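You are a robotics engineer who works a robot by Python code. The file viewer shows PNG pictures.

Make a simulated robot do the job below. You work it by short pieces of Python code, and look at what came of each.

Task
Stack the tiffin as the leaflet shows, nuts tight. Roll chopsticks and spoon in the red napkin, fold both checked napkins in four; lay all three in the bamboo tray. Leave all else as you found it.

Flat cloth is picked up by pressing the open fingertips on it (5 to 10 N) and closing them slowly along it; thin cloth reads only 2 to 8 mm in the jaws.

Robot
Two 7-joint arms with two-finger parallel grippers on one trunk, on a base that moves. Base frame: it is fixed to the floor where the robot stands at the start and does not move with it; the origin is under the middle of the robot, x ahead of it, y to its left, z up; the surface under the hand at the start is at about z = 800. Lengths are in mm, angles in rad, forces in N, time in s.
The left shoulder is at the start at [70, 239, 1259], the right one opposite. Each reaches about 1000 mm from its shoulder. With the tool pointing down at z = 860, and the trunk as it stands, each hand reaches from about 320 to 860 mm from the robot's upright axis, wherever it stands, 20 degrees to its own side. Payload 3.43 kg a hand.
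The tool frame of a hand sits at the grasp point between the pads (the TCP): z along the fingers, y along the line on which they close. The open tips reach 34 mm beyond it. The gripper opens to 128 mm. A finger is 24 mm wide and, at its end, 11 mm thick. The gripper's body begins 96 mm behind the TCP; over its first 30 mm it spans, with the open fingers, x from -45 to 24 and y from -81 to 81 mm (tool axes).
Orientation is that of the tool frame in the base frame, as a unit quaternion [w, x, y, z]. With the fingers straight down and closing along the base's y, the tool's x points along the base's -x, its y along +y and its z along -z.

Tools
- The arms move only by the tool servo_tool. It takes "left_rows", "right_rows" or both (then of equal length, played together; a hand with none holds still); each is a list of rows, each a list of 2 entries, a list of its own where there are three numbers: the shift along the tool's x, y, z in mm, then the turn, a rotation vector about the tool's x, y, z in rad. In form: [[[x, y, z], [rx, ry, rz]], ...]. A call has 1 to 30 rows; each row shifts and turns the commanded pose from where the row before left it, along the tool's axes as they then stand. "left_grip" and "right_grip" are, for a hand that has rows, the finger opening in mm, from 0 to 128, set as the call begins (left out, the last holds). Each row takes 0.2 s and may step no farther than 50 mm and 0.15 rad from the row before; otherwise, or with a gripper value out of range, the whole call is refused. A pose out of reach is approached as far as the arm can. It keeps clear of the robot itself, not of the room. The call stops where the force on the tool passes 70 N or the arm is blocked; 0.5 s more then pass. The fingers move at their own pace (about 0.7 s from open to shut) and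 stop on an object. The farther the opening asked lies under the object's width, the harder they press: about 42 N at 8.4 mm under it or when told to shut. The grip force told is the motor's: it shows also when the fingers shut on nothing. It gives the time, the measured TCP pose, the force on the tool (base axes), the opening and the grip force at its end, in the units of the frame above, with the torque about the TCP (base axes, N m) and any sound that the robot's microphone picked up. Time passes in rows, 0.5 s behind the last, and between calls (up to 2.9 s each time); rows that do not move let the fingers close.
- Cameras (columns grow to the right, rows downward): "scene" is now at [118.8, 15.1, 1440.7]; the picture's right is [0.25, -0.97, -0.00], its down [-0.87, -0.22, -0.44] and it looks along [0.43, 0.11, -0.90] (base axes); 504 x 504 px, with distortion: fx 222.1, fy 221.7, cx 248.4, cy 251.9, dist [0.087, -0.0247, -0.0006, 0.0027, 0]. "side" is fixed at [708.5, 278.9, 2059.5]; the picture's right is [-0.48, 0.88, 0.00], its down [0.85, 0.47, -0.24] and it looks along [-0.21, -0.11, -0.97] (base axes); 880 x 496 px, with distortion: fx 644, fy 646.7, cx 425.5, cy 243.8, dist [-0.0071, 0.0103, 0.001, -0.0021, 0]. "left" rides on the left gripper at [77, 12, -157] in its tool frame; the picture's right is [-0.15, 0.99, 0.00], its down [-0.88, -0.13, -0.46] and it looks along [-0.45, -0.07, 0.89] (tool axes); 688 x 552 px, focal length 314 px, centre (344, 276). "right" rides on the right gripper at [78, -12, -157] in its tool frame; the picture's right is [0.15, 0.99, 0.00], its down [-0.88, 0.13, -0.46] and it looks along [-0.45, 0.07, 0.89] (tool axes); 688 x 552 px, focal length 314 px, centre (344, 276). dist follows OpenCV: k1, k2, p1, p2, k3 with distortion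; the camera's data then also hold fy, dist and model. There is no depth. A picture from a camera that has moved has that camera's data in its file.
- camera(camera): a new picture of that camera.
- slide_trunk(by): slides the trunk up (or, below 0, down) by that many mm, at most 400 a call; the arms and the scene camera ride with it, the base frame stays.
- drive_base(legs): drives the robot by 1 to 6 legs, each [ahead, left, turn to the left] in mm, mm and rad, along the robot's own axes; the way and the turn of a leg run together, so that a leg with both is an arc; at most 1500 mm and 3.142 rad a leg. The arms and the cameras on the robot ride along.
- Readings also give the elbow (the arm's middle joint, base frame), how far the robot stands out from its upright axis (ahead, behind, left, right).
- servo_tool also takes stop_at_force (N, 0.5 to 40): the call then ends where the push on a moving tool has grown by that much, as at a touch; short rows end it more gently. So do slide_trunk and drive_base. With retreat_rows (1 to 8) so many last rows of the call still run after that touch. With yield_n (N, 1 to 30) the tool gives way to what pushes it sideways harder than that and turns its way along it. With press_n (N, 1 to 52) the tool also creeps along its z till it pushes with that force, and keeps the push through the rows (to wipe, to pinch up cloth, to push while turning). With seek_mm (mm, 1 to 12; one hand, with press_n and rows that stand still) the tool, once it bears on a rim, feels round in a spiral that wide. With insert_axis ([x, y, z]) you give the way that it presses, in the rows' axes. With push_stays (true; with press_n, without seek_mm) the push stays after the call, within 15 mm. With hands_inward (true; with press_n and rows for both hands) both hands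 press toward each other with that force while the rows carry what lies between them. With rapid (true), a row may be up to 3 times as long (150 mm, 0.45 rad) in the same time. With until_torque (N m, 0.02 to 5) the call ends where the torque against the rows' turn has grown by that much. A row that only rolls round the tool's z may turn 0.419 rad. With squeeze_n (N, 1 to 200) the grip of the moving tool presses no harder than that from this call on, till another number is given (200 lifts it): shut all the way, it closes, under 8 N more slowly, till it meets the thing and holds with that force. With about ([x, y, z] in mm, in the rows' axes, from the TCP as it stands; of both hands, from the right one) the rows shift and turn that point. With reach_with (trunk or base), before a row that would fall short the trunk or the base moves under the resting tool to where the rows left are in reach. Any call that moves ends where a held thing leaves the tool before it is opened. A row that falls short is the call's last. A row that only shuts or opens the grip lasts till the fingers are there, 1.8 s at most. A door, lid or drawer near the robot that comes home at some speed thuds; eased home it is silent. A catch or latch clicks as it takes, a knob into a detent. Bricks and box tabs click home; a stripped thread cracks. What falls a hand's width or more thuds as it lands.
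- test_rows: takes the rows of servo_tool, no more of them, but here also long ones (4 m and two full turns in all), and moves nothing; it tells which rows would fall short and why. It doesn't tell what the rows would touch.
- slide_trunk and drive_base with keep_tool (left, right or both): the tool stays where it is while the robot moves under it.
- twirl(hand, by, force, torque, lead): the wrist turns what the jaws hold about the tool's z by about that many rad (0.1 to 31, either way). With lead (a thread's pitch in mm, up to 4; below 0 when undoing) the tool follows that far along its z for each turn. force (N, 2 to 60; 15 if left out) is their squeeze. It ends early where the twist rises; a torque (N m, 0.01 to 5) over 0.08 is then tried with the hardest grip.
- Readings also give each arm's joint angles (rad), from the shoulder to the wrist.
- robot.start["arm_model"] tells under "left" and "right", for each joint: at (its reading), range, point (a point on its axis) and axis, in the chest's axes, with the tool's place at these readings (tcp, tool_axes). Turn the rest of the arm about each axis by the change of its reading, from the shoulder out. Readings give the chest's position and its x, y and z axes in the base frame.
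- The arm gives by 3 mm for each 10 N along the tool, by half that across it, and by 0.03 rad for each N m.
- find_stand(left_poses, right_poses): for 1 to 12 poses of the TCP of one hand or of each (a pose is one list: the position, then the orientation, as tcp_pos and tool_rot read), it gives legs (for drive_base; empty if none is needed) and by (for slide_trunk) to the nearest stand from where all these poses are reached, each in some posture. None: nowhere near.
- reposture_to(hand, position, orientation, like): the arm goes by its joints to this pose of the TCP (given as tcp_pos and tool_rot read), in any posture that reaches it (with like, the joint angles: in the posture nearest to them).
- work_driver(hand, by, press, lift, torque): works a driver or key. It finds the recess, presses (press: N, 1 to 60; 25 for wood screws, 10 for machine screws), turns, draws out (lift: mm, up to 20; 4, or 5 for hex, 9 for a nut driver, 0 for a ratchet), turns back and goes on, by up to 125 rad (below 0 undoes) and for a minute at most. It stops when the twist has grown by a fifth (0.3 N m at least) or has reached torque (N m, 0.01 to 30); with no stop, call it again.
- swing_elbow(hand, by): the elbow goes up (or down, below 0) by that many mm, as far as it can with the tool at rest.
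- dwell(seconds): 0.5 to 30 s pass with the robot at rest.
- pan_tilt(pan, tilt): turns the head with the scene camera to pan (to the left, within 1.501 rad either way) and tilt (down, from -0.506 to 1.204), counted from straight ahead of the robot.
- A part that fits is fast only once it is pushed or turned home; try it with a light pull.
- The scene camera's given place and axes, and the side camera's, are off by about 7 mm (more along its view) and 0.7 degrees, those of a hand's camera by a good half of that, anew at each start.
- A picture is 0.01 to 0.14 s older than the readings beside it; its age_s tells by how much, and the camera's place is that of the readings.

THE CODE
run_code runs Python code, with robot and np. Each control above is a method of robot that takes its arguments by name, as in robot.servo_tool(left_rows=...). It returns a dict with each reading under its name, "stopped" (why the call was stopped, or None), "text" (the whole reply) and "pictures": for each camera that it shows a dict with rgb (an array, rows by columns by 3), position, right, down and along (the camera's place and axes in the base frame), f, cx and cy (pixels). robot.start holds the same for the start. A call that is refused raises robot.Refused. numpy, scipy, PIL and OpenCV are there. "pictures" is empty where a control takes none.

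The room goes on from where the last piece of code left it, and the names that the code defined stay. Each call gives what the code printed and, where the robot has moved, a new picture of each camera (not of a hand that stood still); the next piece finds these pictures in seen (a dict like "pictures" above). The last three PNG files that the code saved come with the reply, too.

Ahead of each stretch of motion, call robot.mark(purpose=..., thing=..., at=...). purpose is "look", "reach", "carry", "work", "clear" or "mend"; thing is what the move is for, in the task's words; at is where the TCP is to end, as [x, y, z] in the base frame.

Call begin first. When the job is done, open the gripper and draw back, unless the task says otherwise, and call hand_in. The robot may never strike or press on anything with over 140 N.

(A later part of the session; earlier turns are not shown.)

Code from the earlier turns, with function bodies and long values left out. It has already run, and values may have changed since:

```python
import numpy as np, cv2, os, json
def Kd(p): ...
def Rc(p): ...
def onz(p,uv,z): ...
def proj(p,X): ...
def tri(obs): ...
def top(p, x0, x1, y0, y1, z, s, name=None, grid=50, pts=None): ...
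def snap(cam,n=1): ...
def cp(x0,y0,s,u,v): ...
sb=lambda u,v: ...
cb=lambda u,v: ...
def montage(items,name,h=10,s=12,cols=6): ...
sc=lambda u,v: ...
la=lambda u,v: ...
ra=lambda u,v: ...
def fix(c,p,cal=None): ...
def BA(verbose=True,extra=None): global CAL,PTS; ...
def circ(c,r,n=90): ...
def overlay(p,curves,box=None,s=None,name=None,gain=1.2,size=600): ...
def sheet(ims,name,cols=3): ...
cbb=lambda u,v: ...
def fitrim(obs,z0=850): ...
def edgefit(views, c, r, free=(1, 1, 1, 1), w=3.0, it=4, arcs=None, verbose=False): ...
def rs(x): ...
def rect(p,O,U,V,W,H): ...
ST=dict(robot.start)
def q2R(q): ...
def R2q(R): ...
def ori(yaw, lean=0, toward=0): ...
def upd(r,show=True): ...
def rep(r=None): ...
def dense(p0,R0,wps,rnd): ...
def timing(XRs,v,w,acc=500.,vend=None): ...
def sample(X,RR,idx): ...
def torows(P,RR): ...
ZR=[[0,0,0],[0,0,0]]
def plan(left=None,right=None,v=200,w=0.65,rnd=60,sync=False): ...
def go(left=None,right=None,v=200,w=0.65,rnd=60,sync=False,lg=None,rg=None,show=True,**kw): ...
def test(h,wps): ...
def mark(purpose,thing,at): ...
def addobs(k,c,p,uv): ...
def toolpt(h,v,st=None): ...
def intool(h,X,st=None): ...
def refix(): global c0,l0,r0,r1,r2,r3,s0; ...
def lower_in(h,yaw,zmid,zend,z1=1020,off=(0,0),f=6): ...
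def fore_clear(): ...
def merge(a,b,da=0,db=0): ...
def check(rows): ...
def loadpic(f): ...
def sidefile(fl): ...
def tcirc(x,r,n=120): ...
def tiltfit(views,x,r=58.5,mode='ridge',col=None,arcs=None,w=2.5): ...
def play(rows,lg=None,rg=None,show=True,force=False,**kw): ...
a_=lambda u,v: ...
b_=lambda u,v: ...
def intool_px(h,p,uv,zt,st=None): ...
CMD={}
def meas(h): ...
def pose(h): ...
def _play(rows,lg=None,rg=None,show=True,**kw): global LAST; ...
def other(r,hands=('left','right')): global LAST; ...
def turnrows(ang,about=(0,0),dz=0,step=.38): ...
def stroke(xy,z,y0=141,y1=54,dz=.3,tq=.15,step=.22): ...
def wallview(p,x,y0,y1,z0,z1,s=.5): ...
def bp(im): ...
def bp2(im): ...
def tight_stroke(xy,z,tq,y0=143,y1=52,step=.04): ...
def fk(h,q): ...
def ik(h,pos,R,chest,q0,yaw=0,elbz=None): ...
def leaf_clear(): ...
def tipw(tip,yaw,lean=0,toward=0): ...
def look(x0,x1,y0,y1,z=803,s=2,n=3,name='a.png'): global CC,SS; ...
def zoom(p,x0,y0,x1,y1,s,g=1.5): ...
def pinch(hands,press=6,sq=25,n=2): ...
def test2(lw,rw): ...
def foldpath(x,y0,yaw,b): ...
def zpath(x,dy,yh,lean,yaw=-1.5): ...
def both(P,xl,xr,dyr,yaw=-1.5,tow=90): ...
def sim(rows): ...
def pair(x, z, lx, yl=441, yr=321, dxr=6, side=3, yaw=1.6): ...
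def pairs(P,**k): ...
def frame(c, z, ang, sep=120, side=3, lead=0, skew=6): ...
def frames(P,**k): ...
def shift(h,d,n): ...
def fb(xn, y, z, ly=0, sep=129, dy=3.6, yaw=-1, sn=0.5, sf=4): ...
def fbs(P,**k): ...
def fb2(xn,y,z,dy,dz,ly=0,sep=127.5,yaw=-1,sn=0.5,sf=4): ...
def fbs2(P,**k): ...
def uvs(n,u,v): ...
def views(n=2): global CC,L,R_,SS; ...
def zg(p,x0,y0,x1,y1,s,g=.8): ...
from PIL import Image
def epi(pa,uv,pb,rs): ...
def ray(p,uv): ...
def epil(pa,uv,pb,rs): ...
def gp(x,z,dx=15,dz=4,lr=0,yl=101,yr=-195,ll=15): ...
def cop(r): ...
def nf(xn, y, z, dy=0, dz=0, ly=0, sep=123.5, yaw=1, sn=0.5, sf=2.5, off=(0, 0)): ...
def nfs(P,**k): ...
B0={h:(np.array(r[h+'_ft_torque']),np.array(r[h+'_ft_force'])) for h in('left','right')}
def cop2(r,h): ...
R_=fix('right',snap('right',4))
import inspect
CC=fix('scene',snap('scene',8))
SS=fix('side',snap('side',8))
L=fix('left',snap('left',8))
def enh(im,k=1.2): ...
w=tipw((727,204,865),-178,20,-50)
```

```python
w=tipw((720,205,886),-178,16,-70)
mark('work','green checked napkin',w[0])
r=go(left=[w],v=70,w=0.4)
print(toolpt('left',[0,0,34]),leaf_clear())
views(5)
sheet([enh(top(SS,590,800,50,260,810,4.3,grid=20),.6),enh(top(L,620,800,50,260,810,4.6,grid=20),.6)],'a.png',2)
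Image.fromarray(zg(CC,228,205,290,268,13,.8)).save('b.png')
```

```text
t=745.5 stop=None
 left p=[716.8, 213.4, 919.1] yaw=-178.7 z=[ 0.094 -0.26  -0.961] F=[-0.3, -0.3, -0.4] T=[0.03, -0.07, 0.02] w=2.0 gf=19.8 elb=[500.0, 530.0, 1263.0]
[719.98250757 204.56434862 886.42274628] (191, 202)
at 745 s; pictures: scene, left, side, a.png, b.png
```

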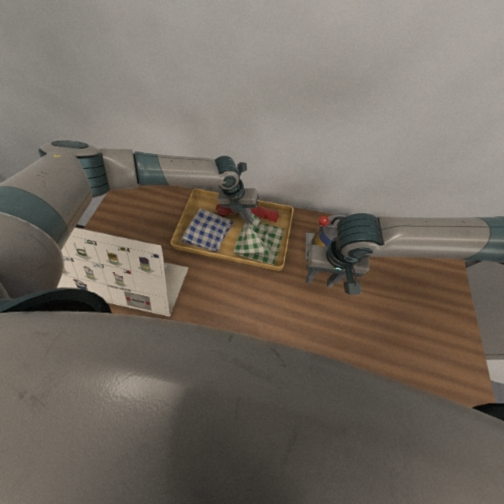

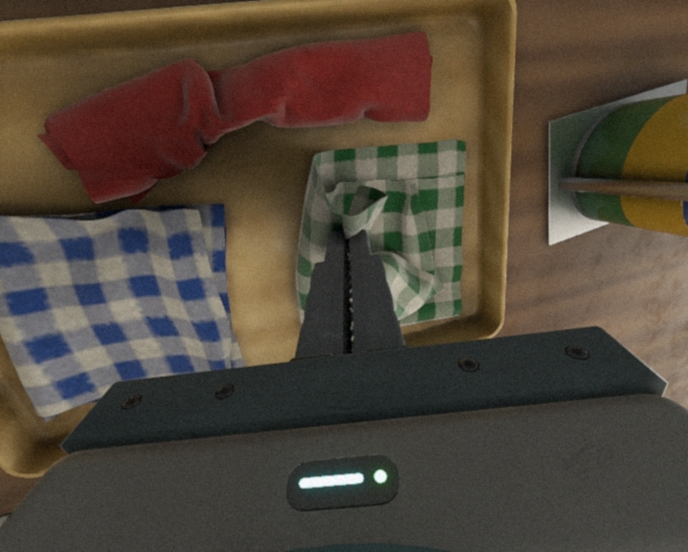

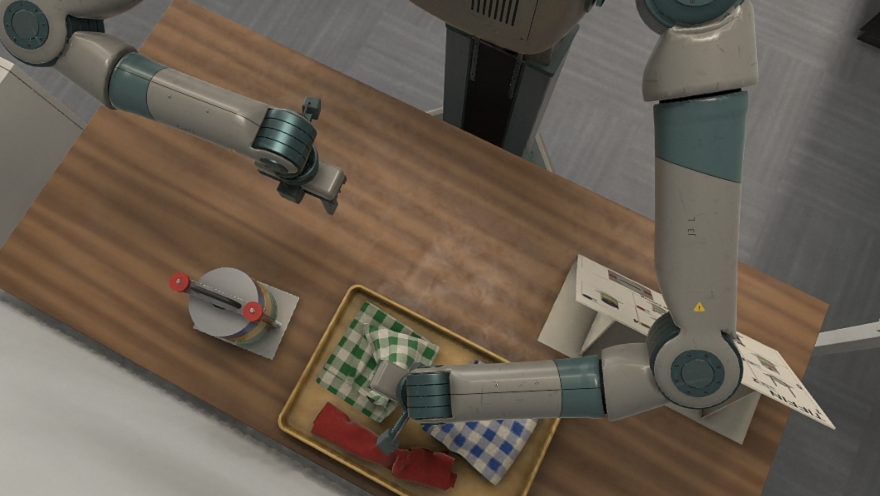

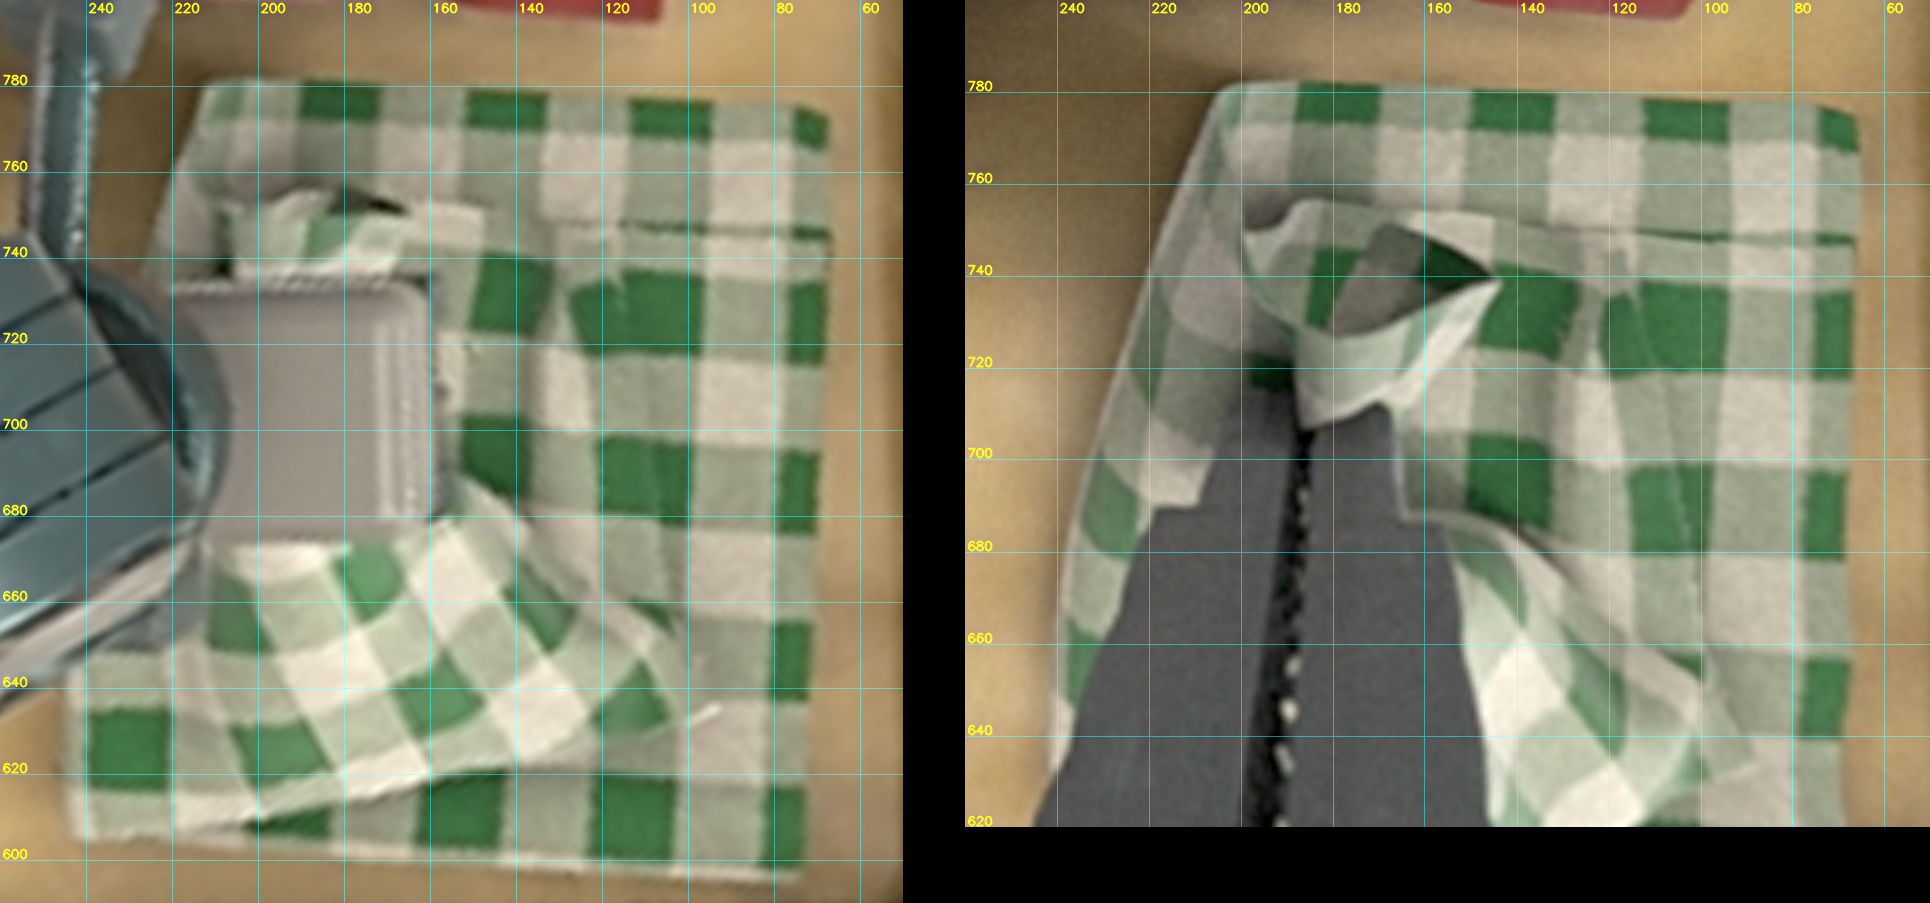

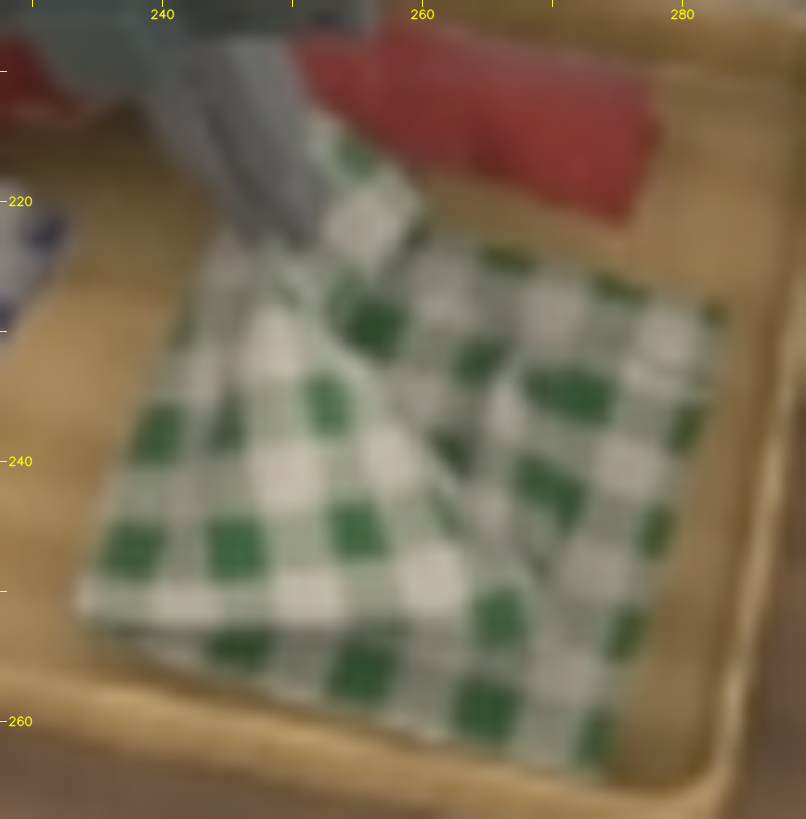

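```python
w=tipw((720,200,886),-166,33,-20)
mark('work','green checked napkin',w[0])
r=go(left=[w],v=70,w=0.4)
print(toolpt('left',[0,0,34]),leaf_clear())
views(5)
sheet([enh(top(SS,590,800,50,260,810,4.3,grid=20),.6),enh(top(L,620,830,50,260,810,4.3,grid=20),.6)],'a.png',2)
Image.fromarray(zg(CC,228,205,290,268,13,.8)).save('b.png')
```

```text
t=747.4 stop=None
 left p=[702.7, 206.4, 913.9] yaw=-170.6 z=[ 0.515 -0.188 -0.836] F=[-0.7, 1.8, -0.5] T=[-0.27, -0.17, -0.12] w=2.0 gf=20.6 elb=[445.0, 548.0, 1206.0]
[720.22435713 200.02203567 885.47081644] (108, 140)
at 747 s; pictures: scene, left, side, a.png, b.png
```

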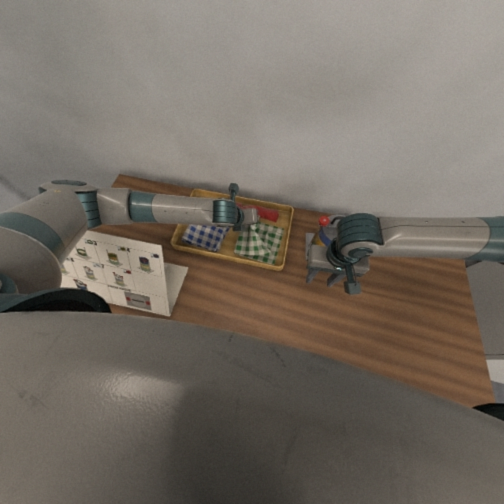

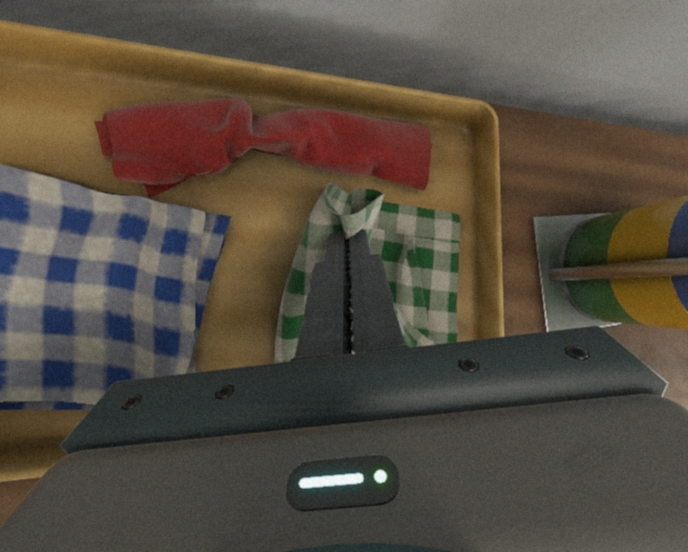

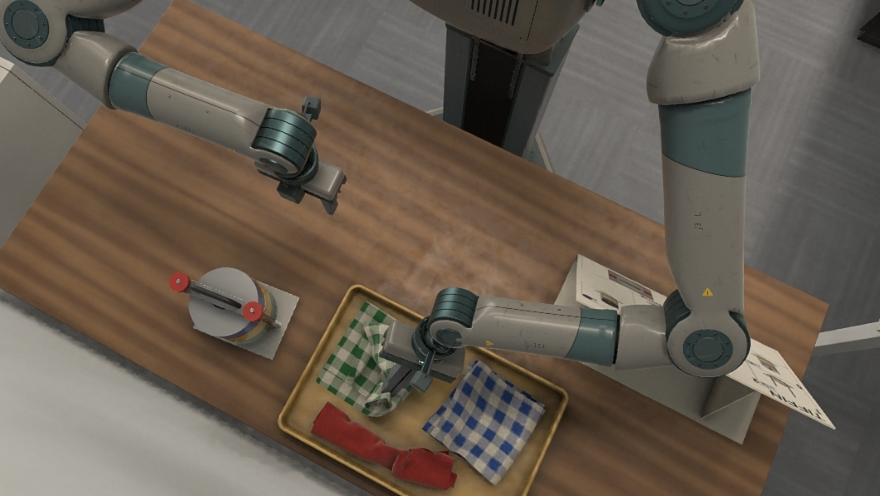

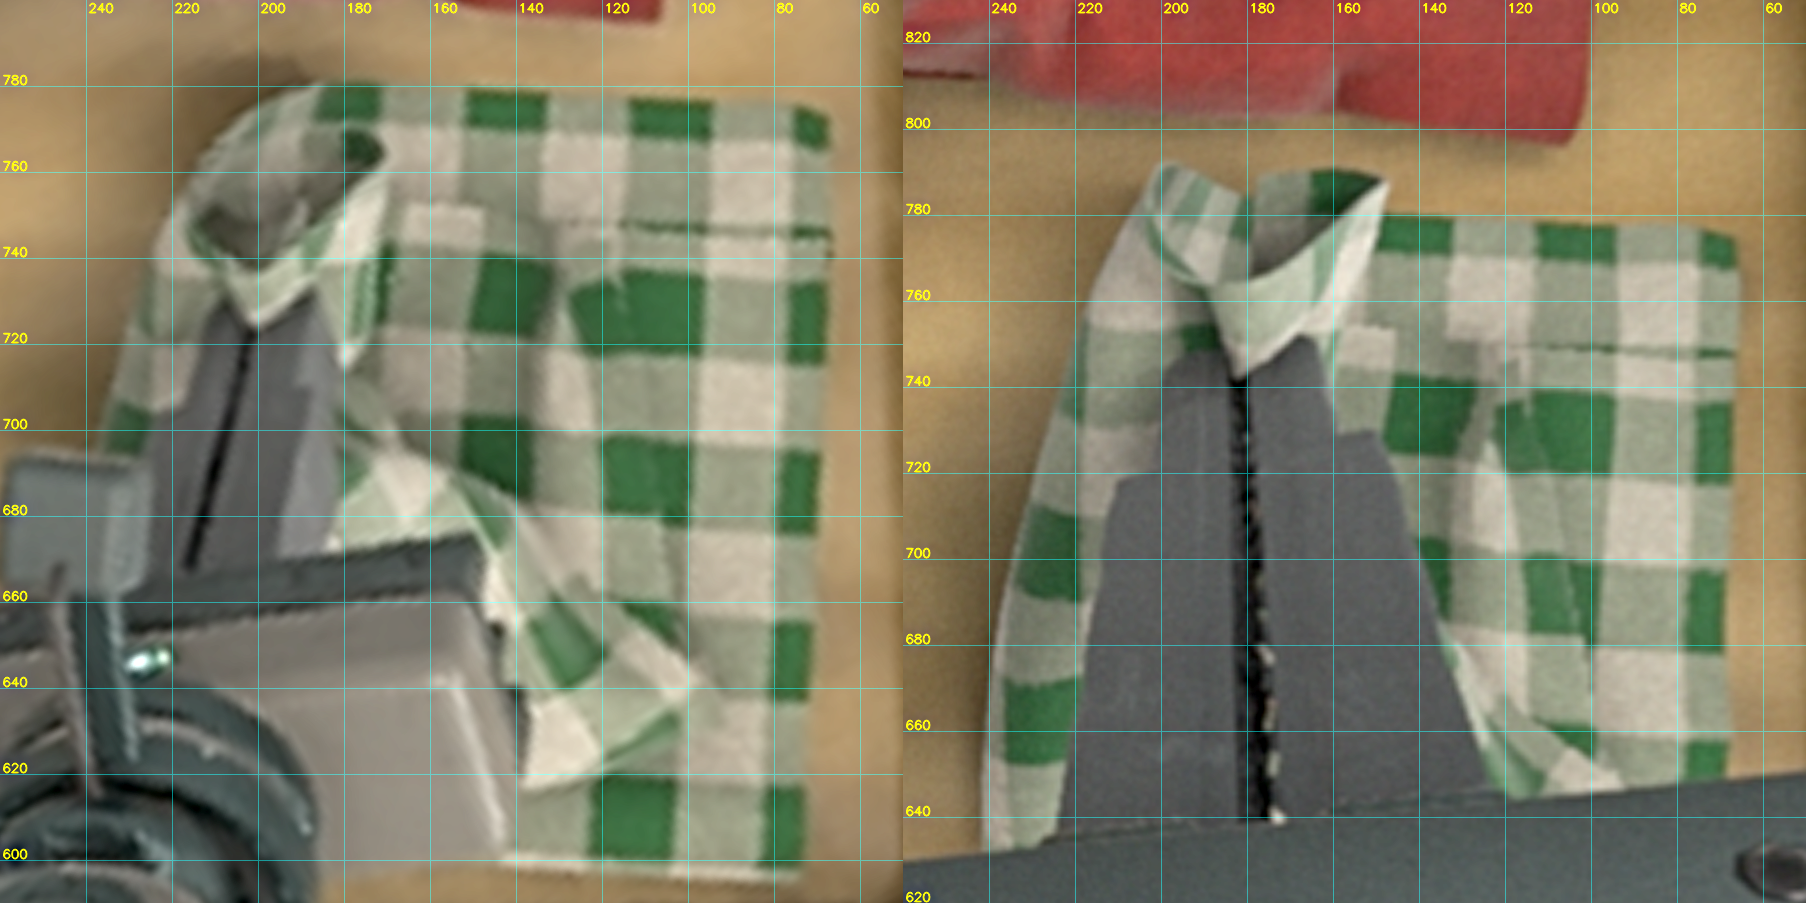

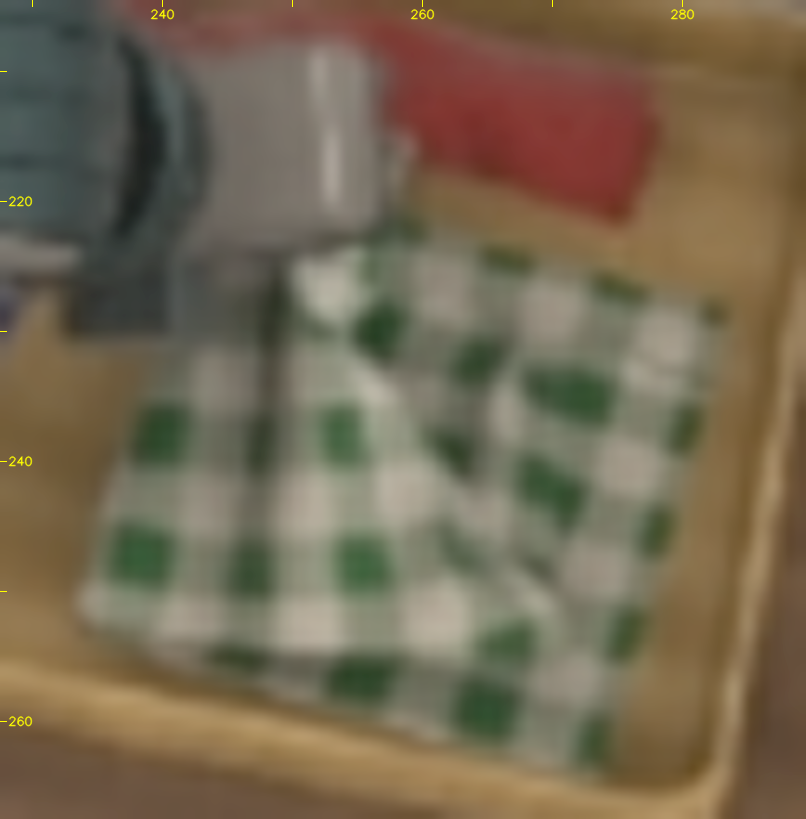

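```python
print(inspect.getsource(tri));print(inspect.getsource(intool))
print(np.round(L['position']))
def T2(a,b):
    ua=proj(L,np.array([[a[0],a[1],810.]]))[0];ub=proj(SS,np.array([[b[0],b[1],810.]]))[0]
    return ua,ub
for nm,a,b in [('cusp',(788,148),(762,171)),('green/light',(790,165),(769,180)),('corner',(789,177),(768,189)),('pleat top',(763,180),(738,200)),('t49',(772,162),(748,186))]:
    ua,ub=T2(a,b)
    try:
        q=tri([L,SS],[ua,ub])
    except Exception as e:
        q=tri(L,ua,SS,ub)
    print(nm,q)
L=fix('left',snap('left',8));SS=fix('side',snap('side',8))
sheet([zg(L,310,170,410,270,9,.7),zg(SS,355,365,425,425,13,.7)],'a.png',2)
```

```text
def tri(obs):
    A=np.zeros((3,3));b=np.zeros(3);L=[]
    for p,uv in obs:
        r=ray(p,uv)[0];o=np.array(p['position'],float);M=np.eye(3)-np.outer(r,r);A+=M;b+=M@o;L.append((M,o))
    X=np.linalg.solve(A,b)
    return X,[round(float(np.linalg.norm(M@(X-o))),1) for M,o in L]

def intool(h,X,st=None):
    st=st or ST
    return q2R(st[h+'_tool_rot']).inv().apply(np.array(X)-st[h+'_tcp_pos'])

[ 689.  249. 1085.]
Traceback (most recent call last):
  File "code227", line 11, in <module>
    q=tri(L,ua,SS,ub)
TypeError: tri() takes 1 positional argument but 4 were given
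at 747 s; pictures: none, as the robot has not moved
```

```python
for nm,a,b in [('cusp',(788,148),(762,171)),('green/light',(790,165),(769,180)),('corner',(789,177),(768,189)),('pleat top',(763,180),(738,200)),('t49',(772,162),(748,186))]:
    ua,ub=T2(a,b)
    q,e=tri([(L,ua),(SS,ub)])
    print(nm,np.round(q),e,np.round(intool('left',q)))
L=fix('left',snap('left',8));SS=fix('side',snap('side',8))
sheet([zg(L,310,170,410,270,9,.7),zg(SS,355,365,425,425,13,.7)],'a.png',2)
```

```text
cusp [759. 178. 891.] [0.0, 0.0] [29. 29. 53.]
green/light [766. 185. 876.] [0.0, 0.0] [30. 18. 69.]
corner [765. 194. 875.] [0.3, 0.3] [31. 10. 67.]
pleat top [736. 206. 913.] [0.3, 0.3] [27.  5. 18.]
t49 [745. 192. 903.] [0.9, 0.9] [26. 16. 34.]
at 747 s; pictures: a.png
```

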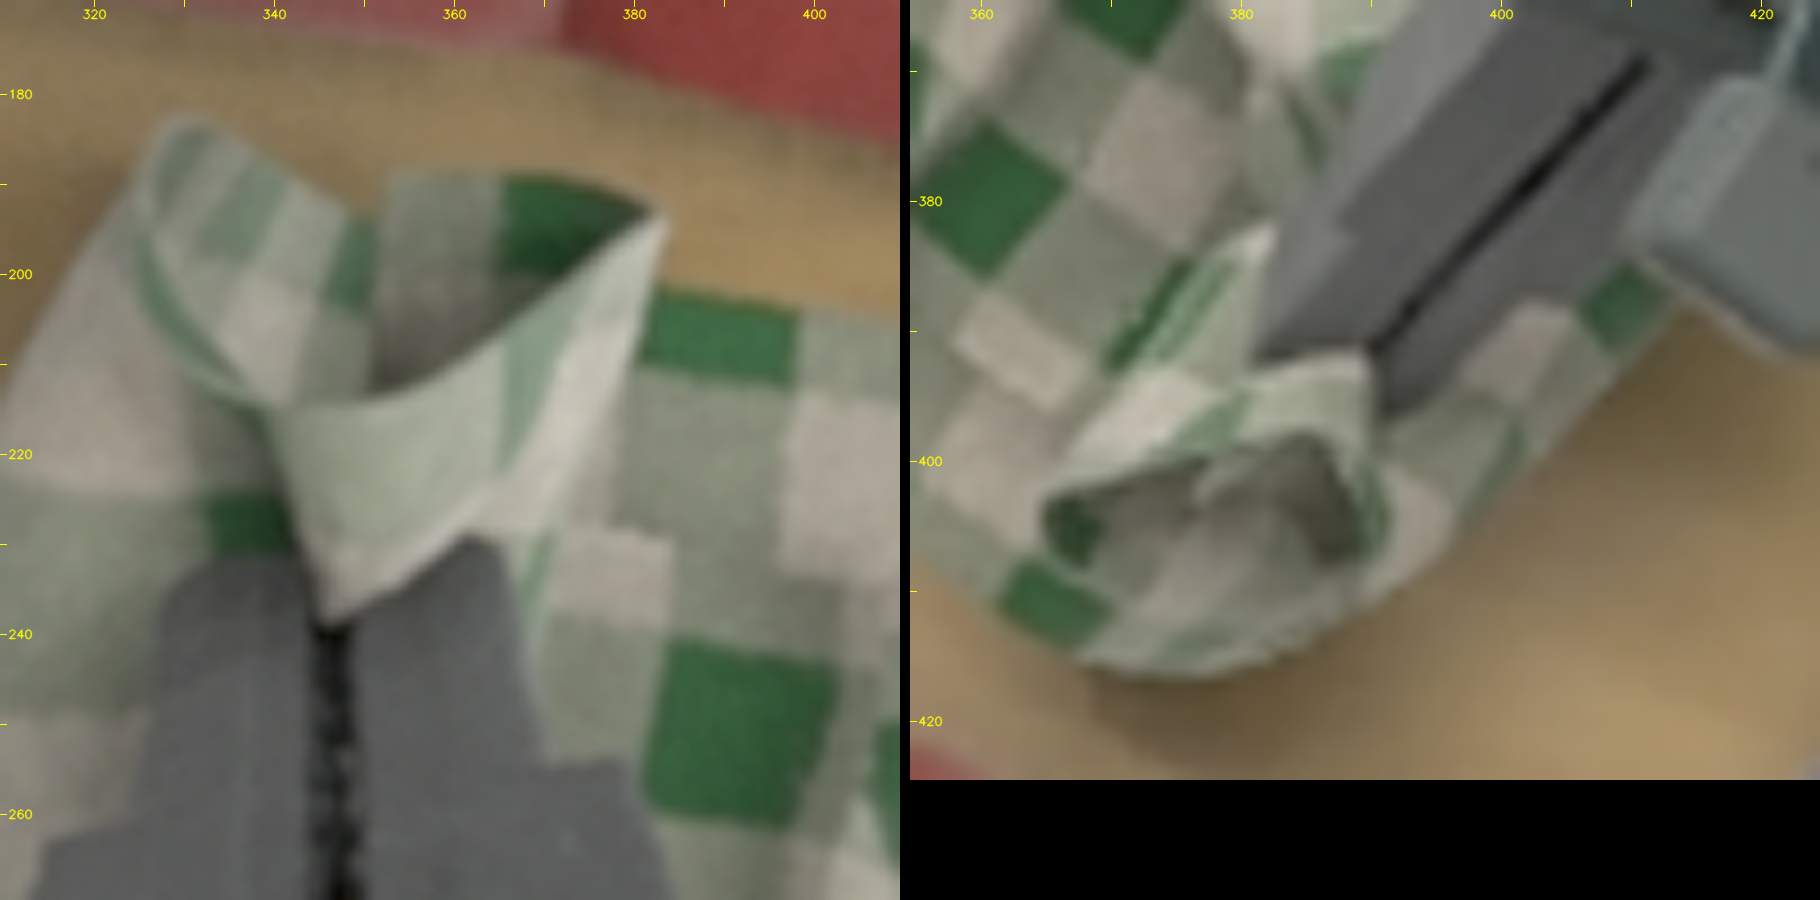

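```python
wl=[tipw((718,211,878),-174,36,-72)]
wr=[tipw((600,60,930),0),tipw((700,100,875),0,1.6,90),tipw((729,109,838),0,1.6,90)]
print(test2(wl,wr) if False else '')
mark('reach','green checked napkin',wr[-1][0])
ll=plan(wl,None,v=80,w=0.45)['left'];rr=plan(None,wr,v=150,rnd=40)['right']
rr=[ZR]*max(0,len(ll)-4)+rr
n=max(len(ll),len(rr));ll+=[ZR]*(n-len(ll));rr+=[ZR]*(n-len(rr));print(n)
r=play({'left':ll,'right':rr},rg=56)
print(toolpt('left',[0,0,34]),toolpt('right',[0,0,34]),leaf_clear())
views(4)
sheet([enh(top(R_,590,810,50,260,808,4.2,grid=20),.6),enh(top(L,590,810,50,260,808,4.2,grid=20),.6)],'a.png',2)
```

```text
16
t=751.9 stop=None
 left p=[711.6, 230.0, 905.6] yaw=-176.5 z=[ 0.179 -0.562 -0.808] F=[0.5, -0.3, 0.4] T=[0.07, 0.06, -0.02] w=2.0 gf=19.5 elb=[464.0, 577.0, 1265.0]
 right p=[728.8, 108.1, 869.9] yaw=0.2 z=[-0.006  0.026 -1.   ] F=[-0.3, -0.7, 0.2] T=[0.11, -0.08, 0.0] w=56.0 gf=0.1 elb=[559.0, -164.0, 1238.0]
[717.67823586 210.89726465 878.1383804 ] [728.59426944 108.98343122 835.9121018 ] (159, 199)
at 752 s; pictures: scene, right, left, side, a.png
```

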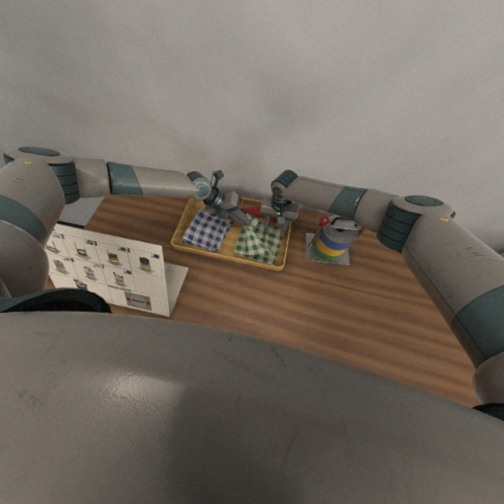

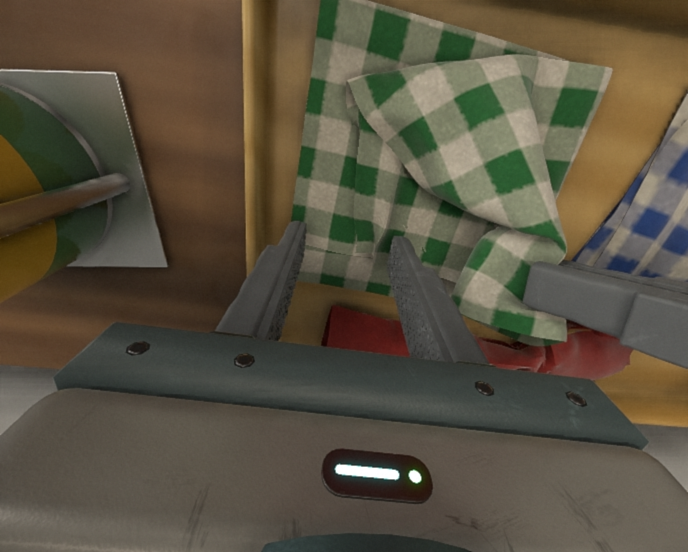

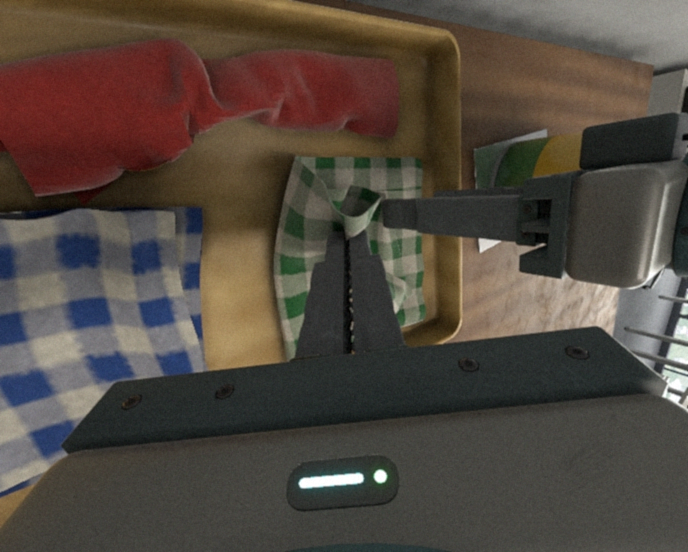

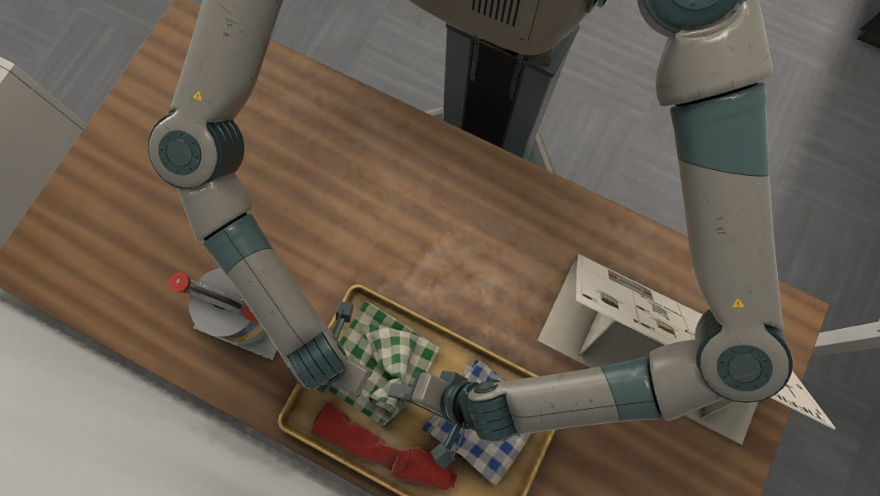

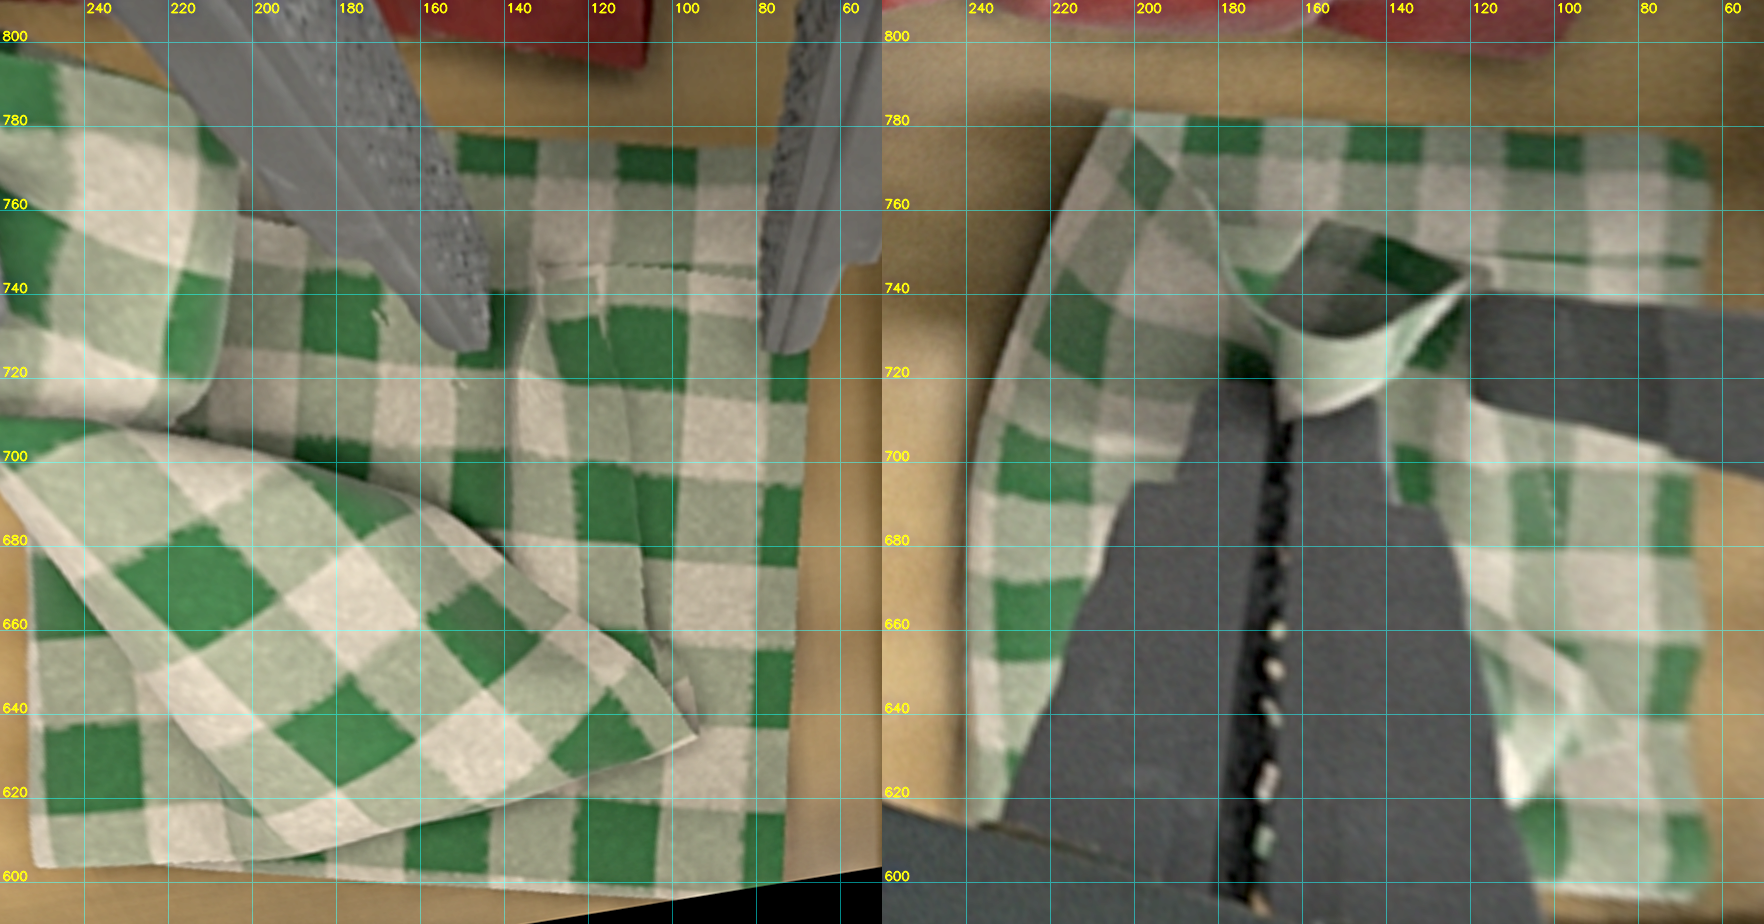

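```python
R_=fix('right',snap('right',12))
a=zg(R_,325,70,425,180,8.5,.8);b=zg(R_,325,170,465,290,7.5,.8)
sheet([a,b],'a.png',2)
Image.fromarray(zg(R_,430,190,590,350,6,.8)).save('b.png')
```

```text
at 752 s; pictures: b.png
```

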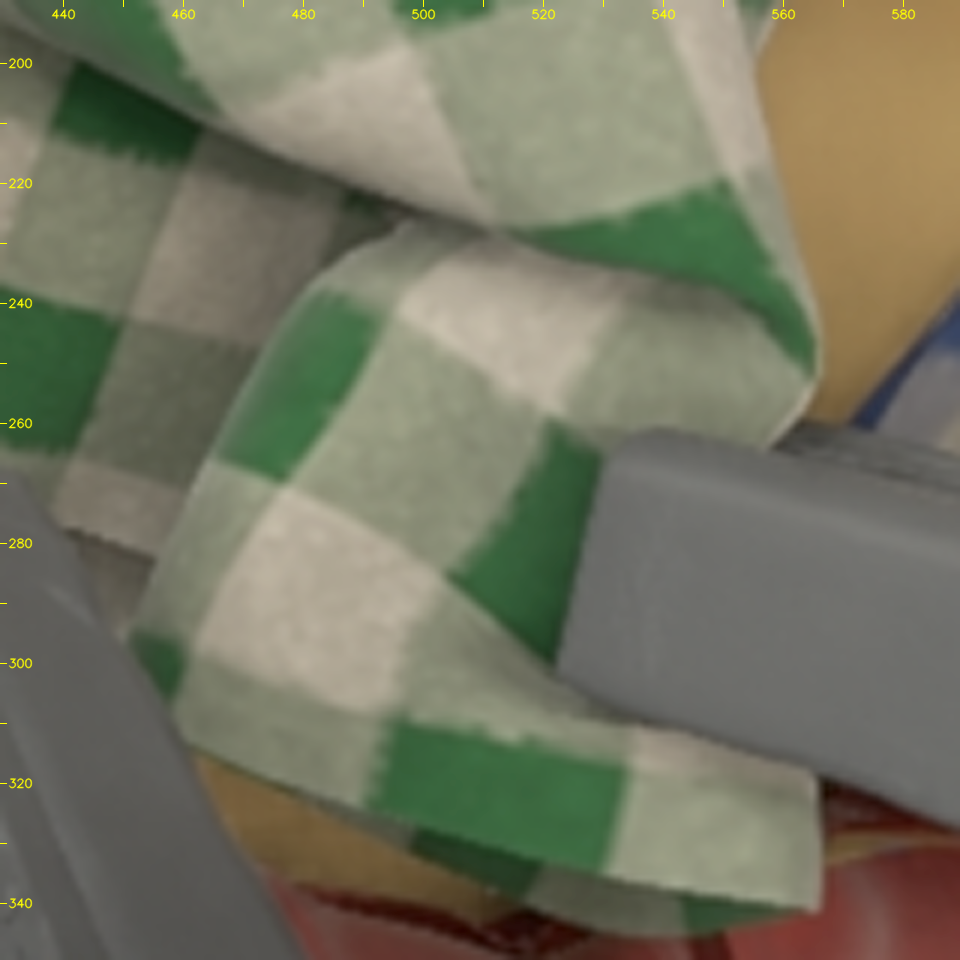

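```python
a=zg(R_,325,70,425,180,8,.8);b=zg(R_,325,170,440,280,8,.8)
sheet([a,b],'a.png',2)
```

```text
at 752 s; pictures: a.png
```

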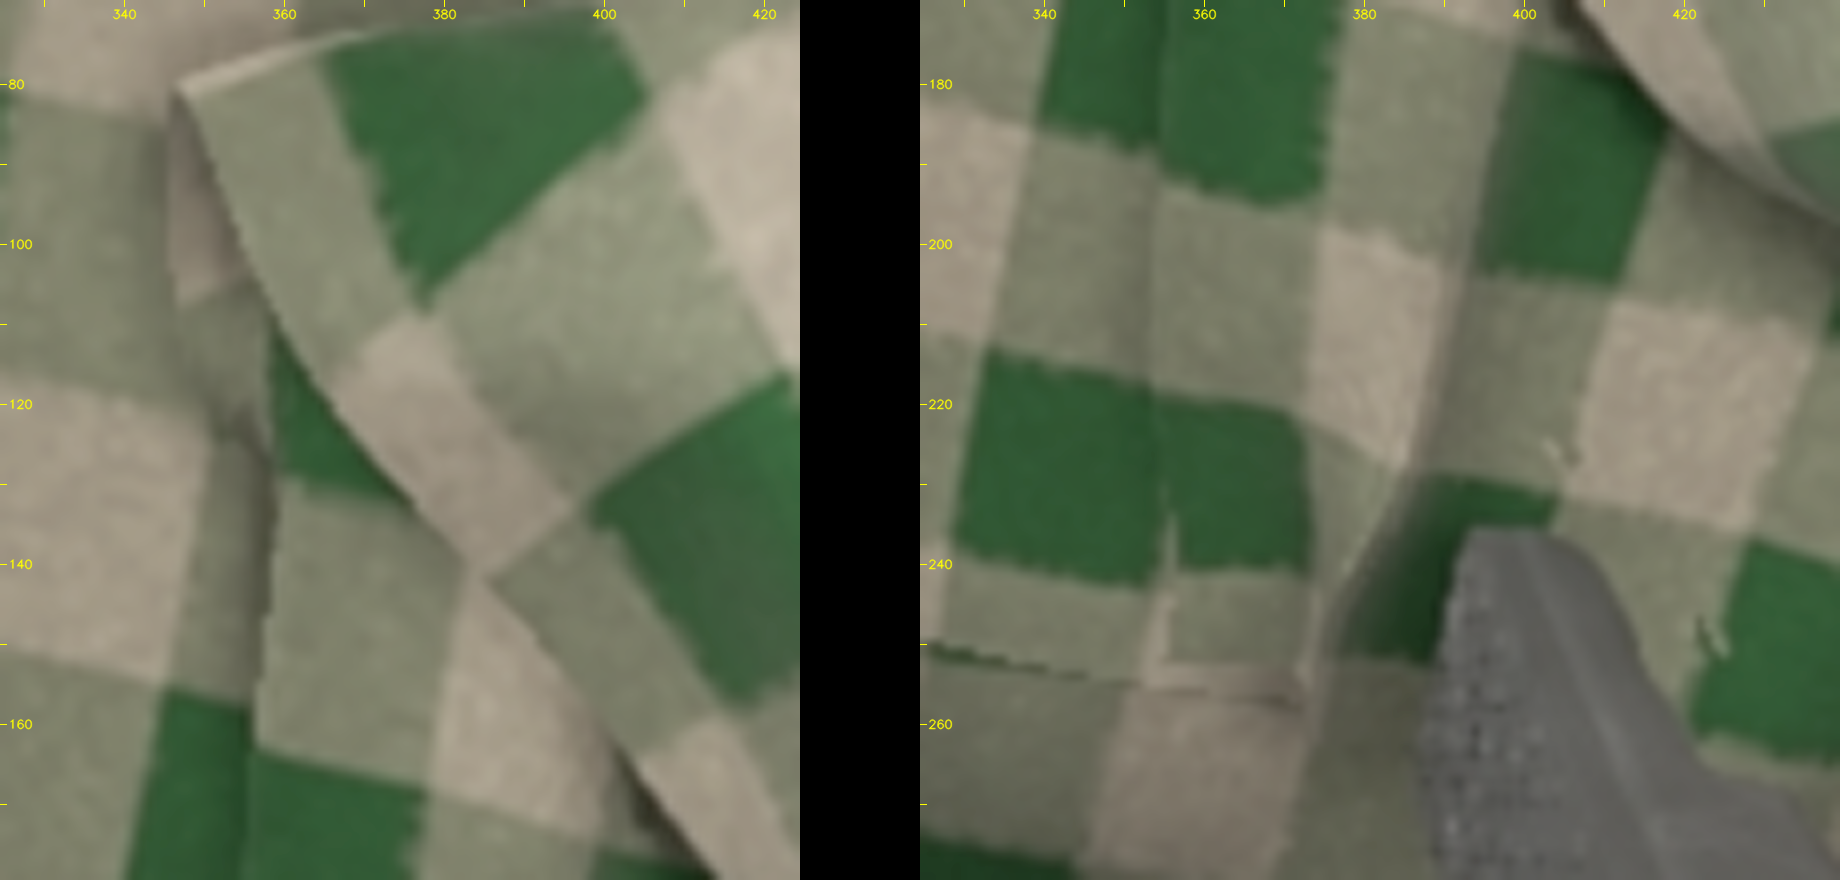

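```python
B0['right']=(np.array(ST['right_ft_torque']),np.array(ST['right_ft_force']))
w=tipw((729,110,810.5),0,1.4,90)
mark('work','green checked napkin',w[0])
r=go(right=[w],v=45,show=False)
r=play({'right':[ZR]*4},press_n=5.5,force=True)
CMD.pop('right',None)
print(cop2(r,'right'),toolpt('right',[0,0,34]))
```

```text
t=754.8 stop=None
 right p=[729.3, 108.6, 842.8] yaw=0.1 z=[-0.006  0.022 -1.   ] F=[-0.1, -0.8, 5.4] T=[-0.06, 0.06, -0.01] w=56.0 gf=0.5 elb=[550.0, -149.0, 1224.1]
(-32.0, 5.2) [729.09527882 109.34769805 808.80883884]
at 755 s; pictures: scene, right, side
```

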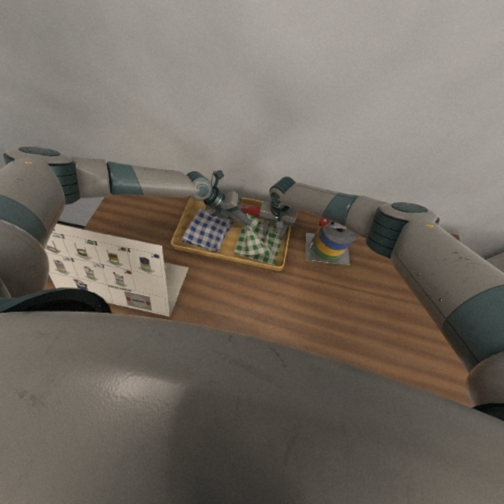

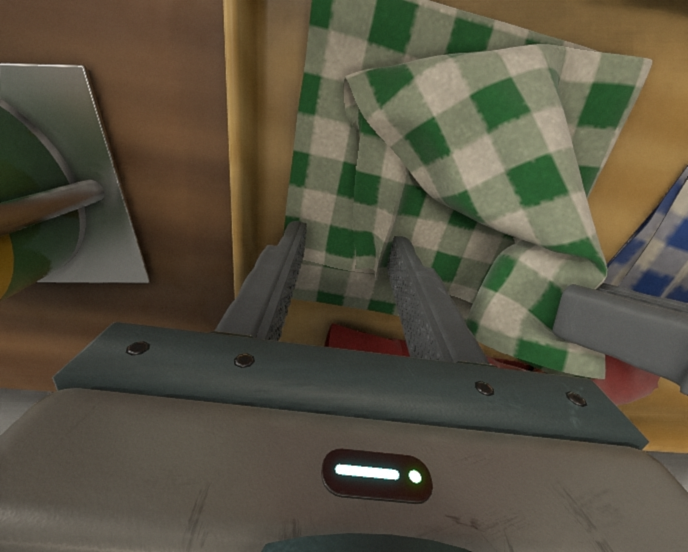

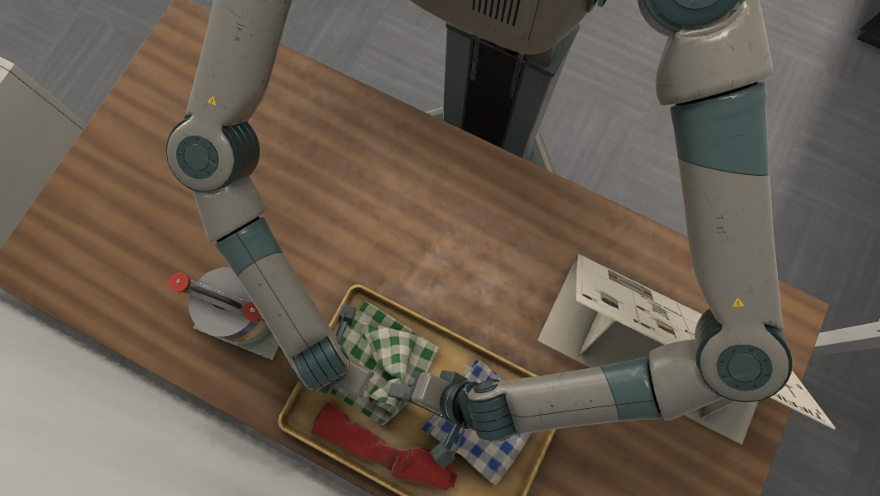

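```python
R=pose('right')[1];yv=R.apply([0,1,0]);yv=yv*np.sign(yv[1]);yv[2]=0
ax=R.inv().apply(-np.cross(yv,[0,0,1]))*np.radians(1.0)
r=play({'right':[[[0,0,0],list(map(float,ax/2))]]*2+[ZR]*2},press_n=5.5,force=True,about=[0,0,34],show=False)
CMD.pop('right',None);c=cop2(r,'right');print(c,toolpt('right',[0,0,34]),pose('right')[1].apply([0,0,1]))
if c[0]<-24:
    r=play({'right':[[[0,0,0],list(map(float,ax*0.6))]]+[ZR]*2},press_n=5.5,force=True,about=[0,0,34],show=False)
    CMD.pop('right',None);c=cop2(r,'right');print(c,toolpt('right',[0,0,34]),pose('right')[1].apply([0,0,1]))
if -24<=c[0]<20:
    r=play({'right':shift('right',-6*yv,1)+[ZR]*2},rg=44,press_n=5.5,force=True)
    CMD.pop('right',None);print(cop2(r,'right'),toolpt('right',[0,0,34]))
views(4)
sheet([enh(top(R_,590,810,50,260,808,4.2,grid=20),.6),zg(R_,270,60,480,320,3.5,.8)],'a.png',2)
```

```text
(5.2, 5.0) [729.09579988 109.20379213 808.40122398] [-0.00600589  0.00599389 -0.999964  ]
t=756.5 stop=None
 right p=[729.4, 103.9, 842.4] yaw=0.1 z=[-0.006  0.01  -1.   ] F=[-0.9, 1.3, 5.5] T=[0.07, -0.05, 0.0] w=44.0 gf=0.9 elb=[550.0, -150.0, 1224.0]
(-20.4, 5.3) [729.19566715 104.23978411 808.40231192]
at 757 s; pictures: scene, right, side, a.png
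```

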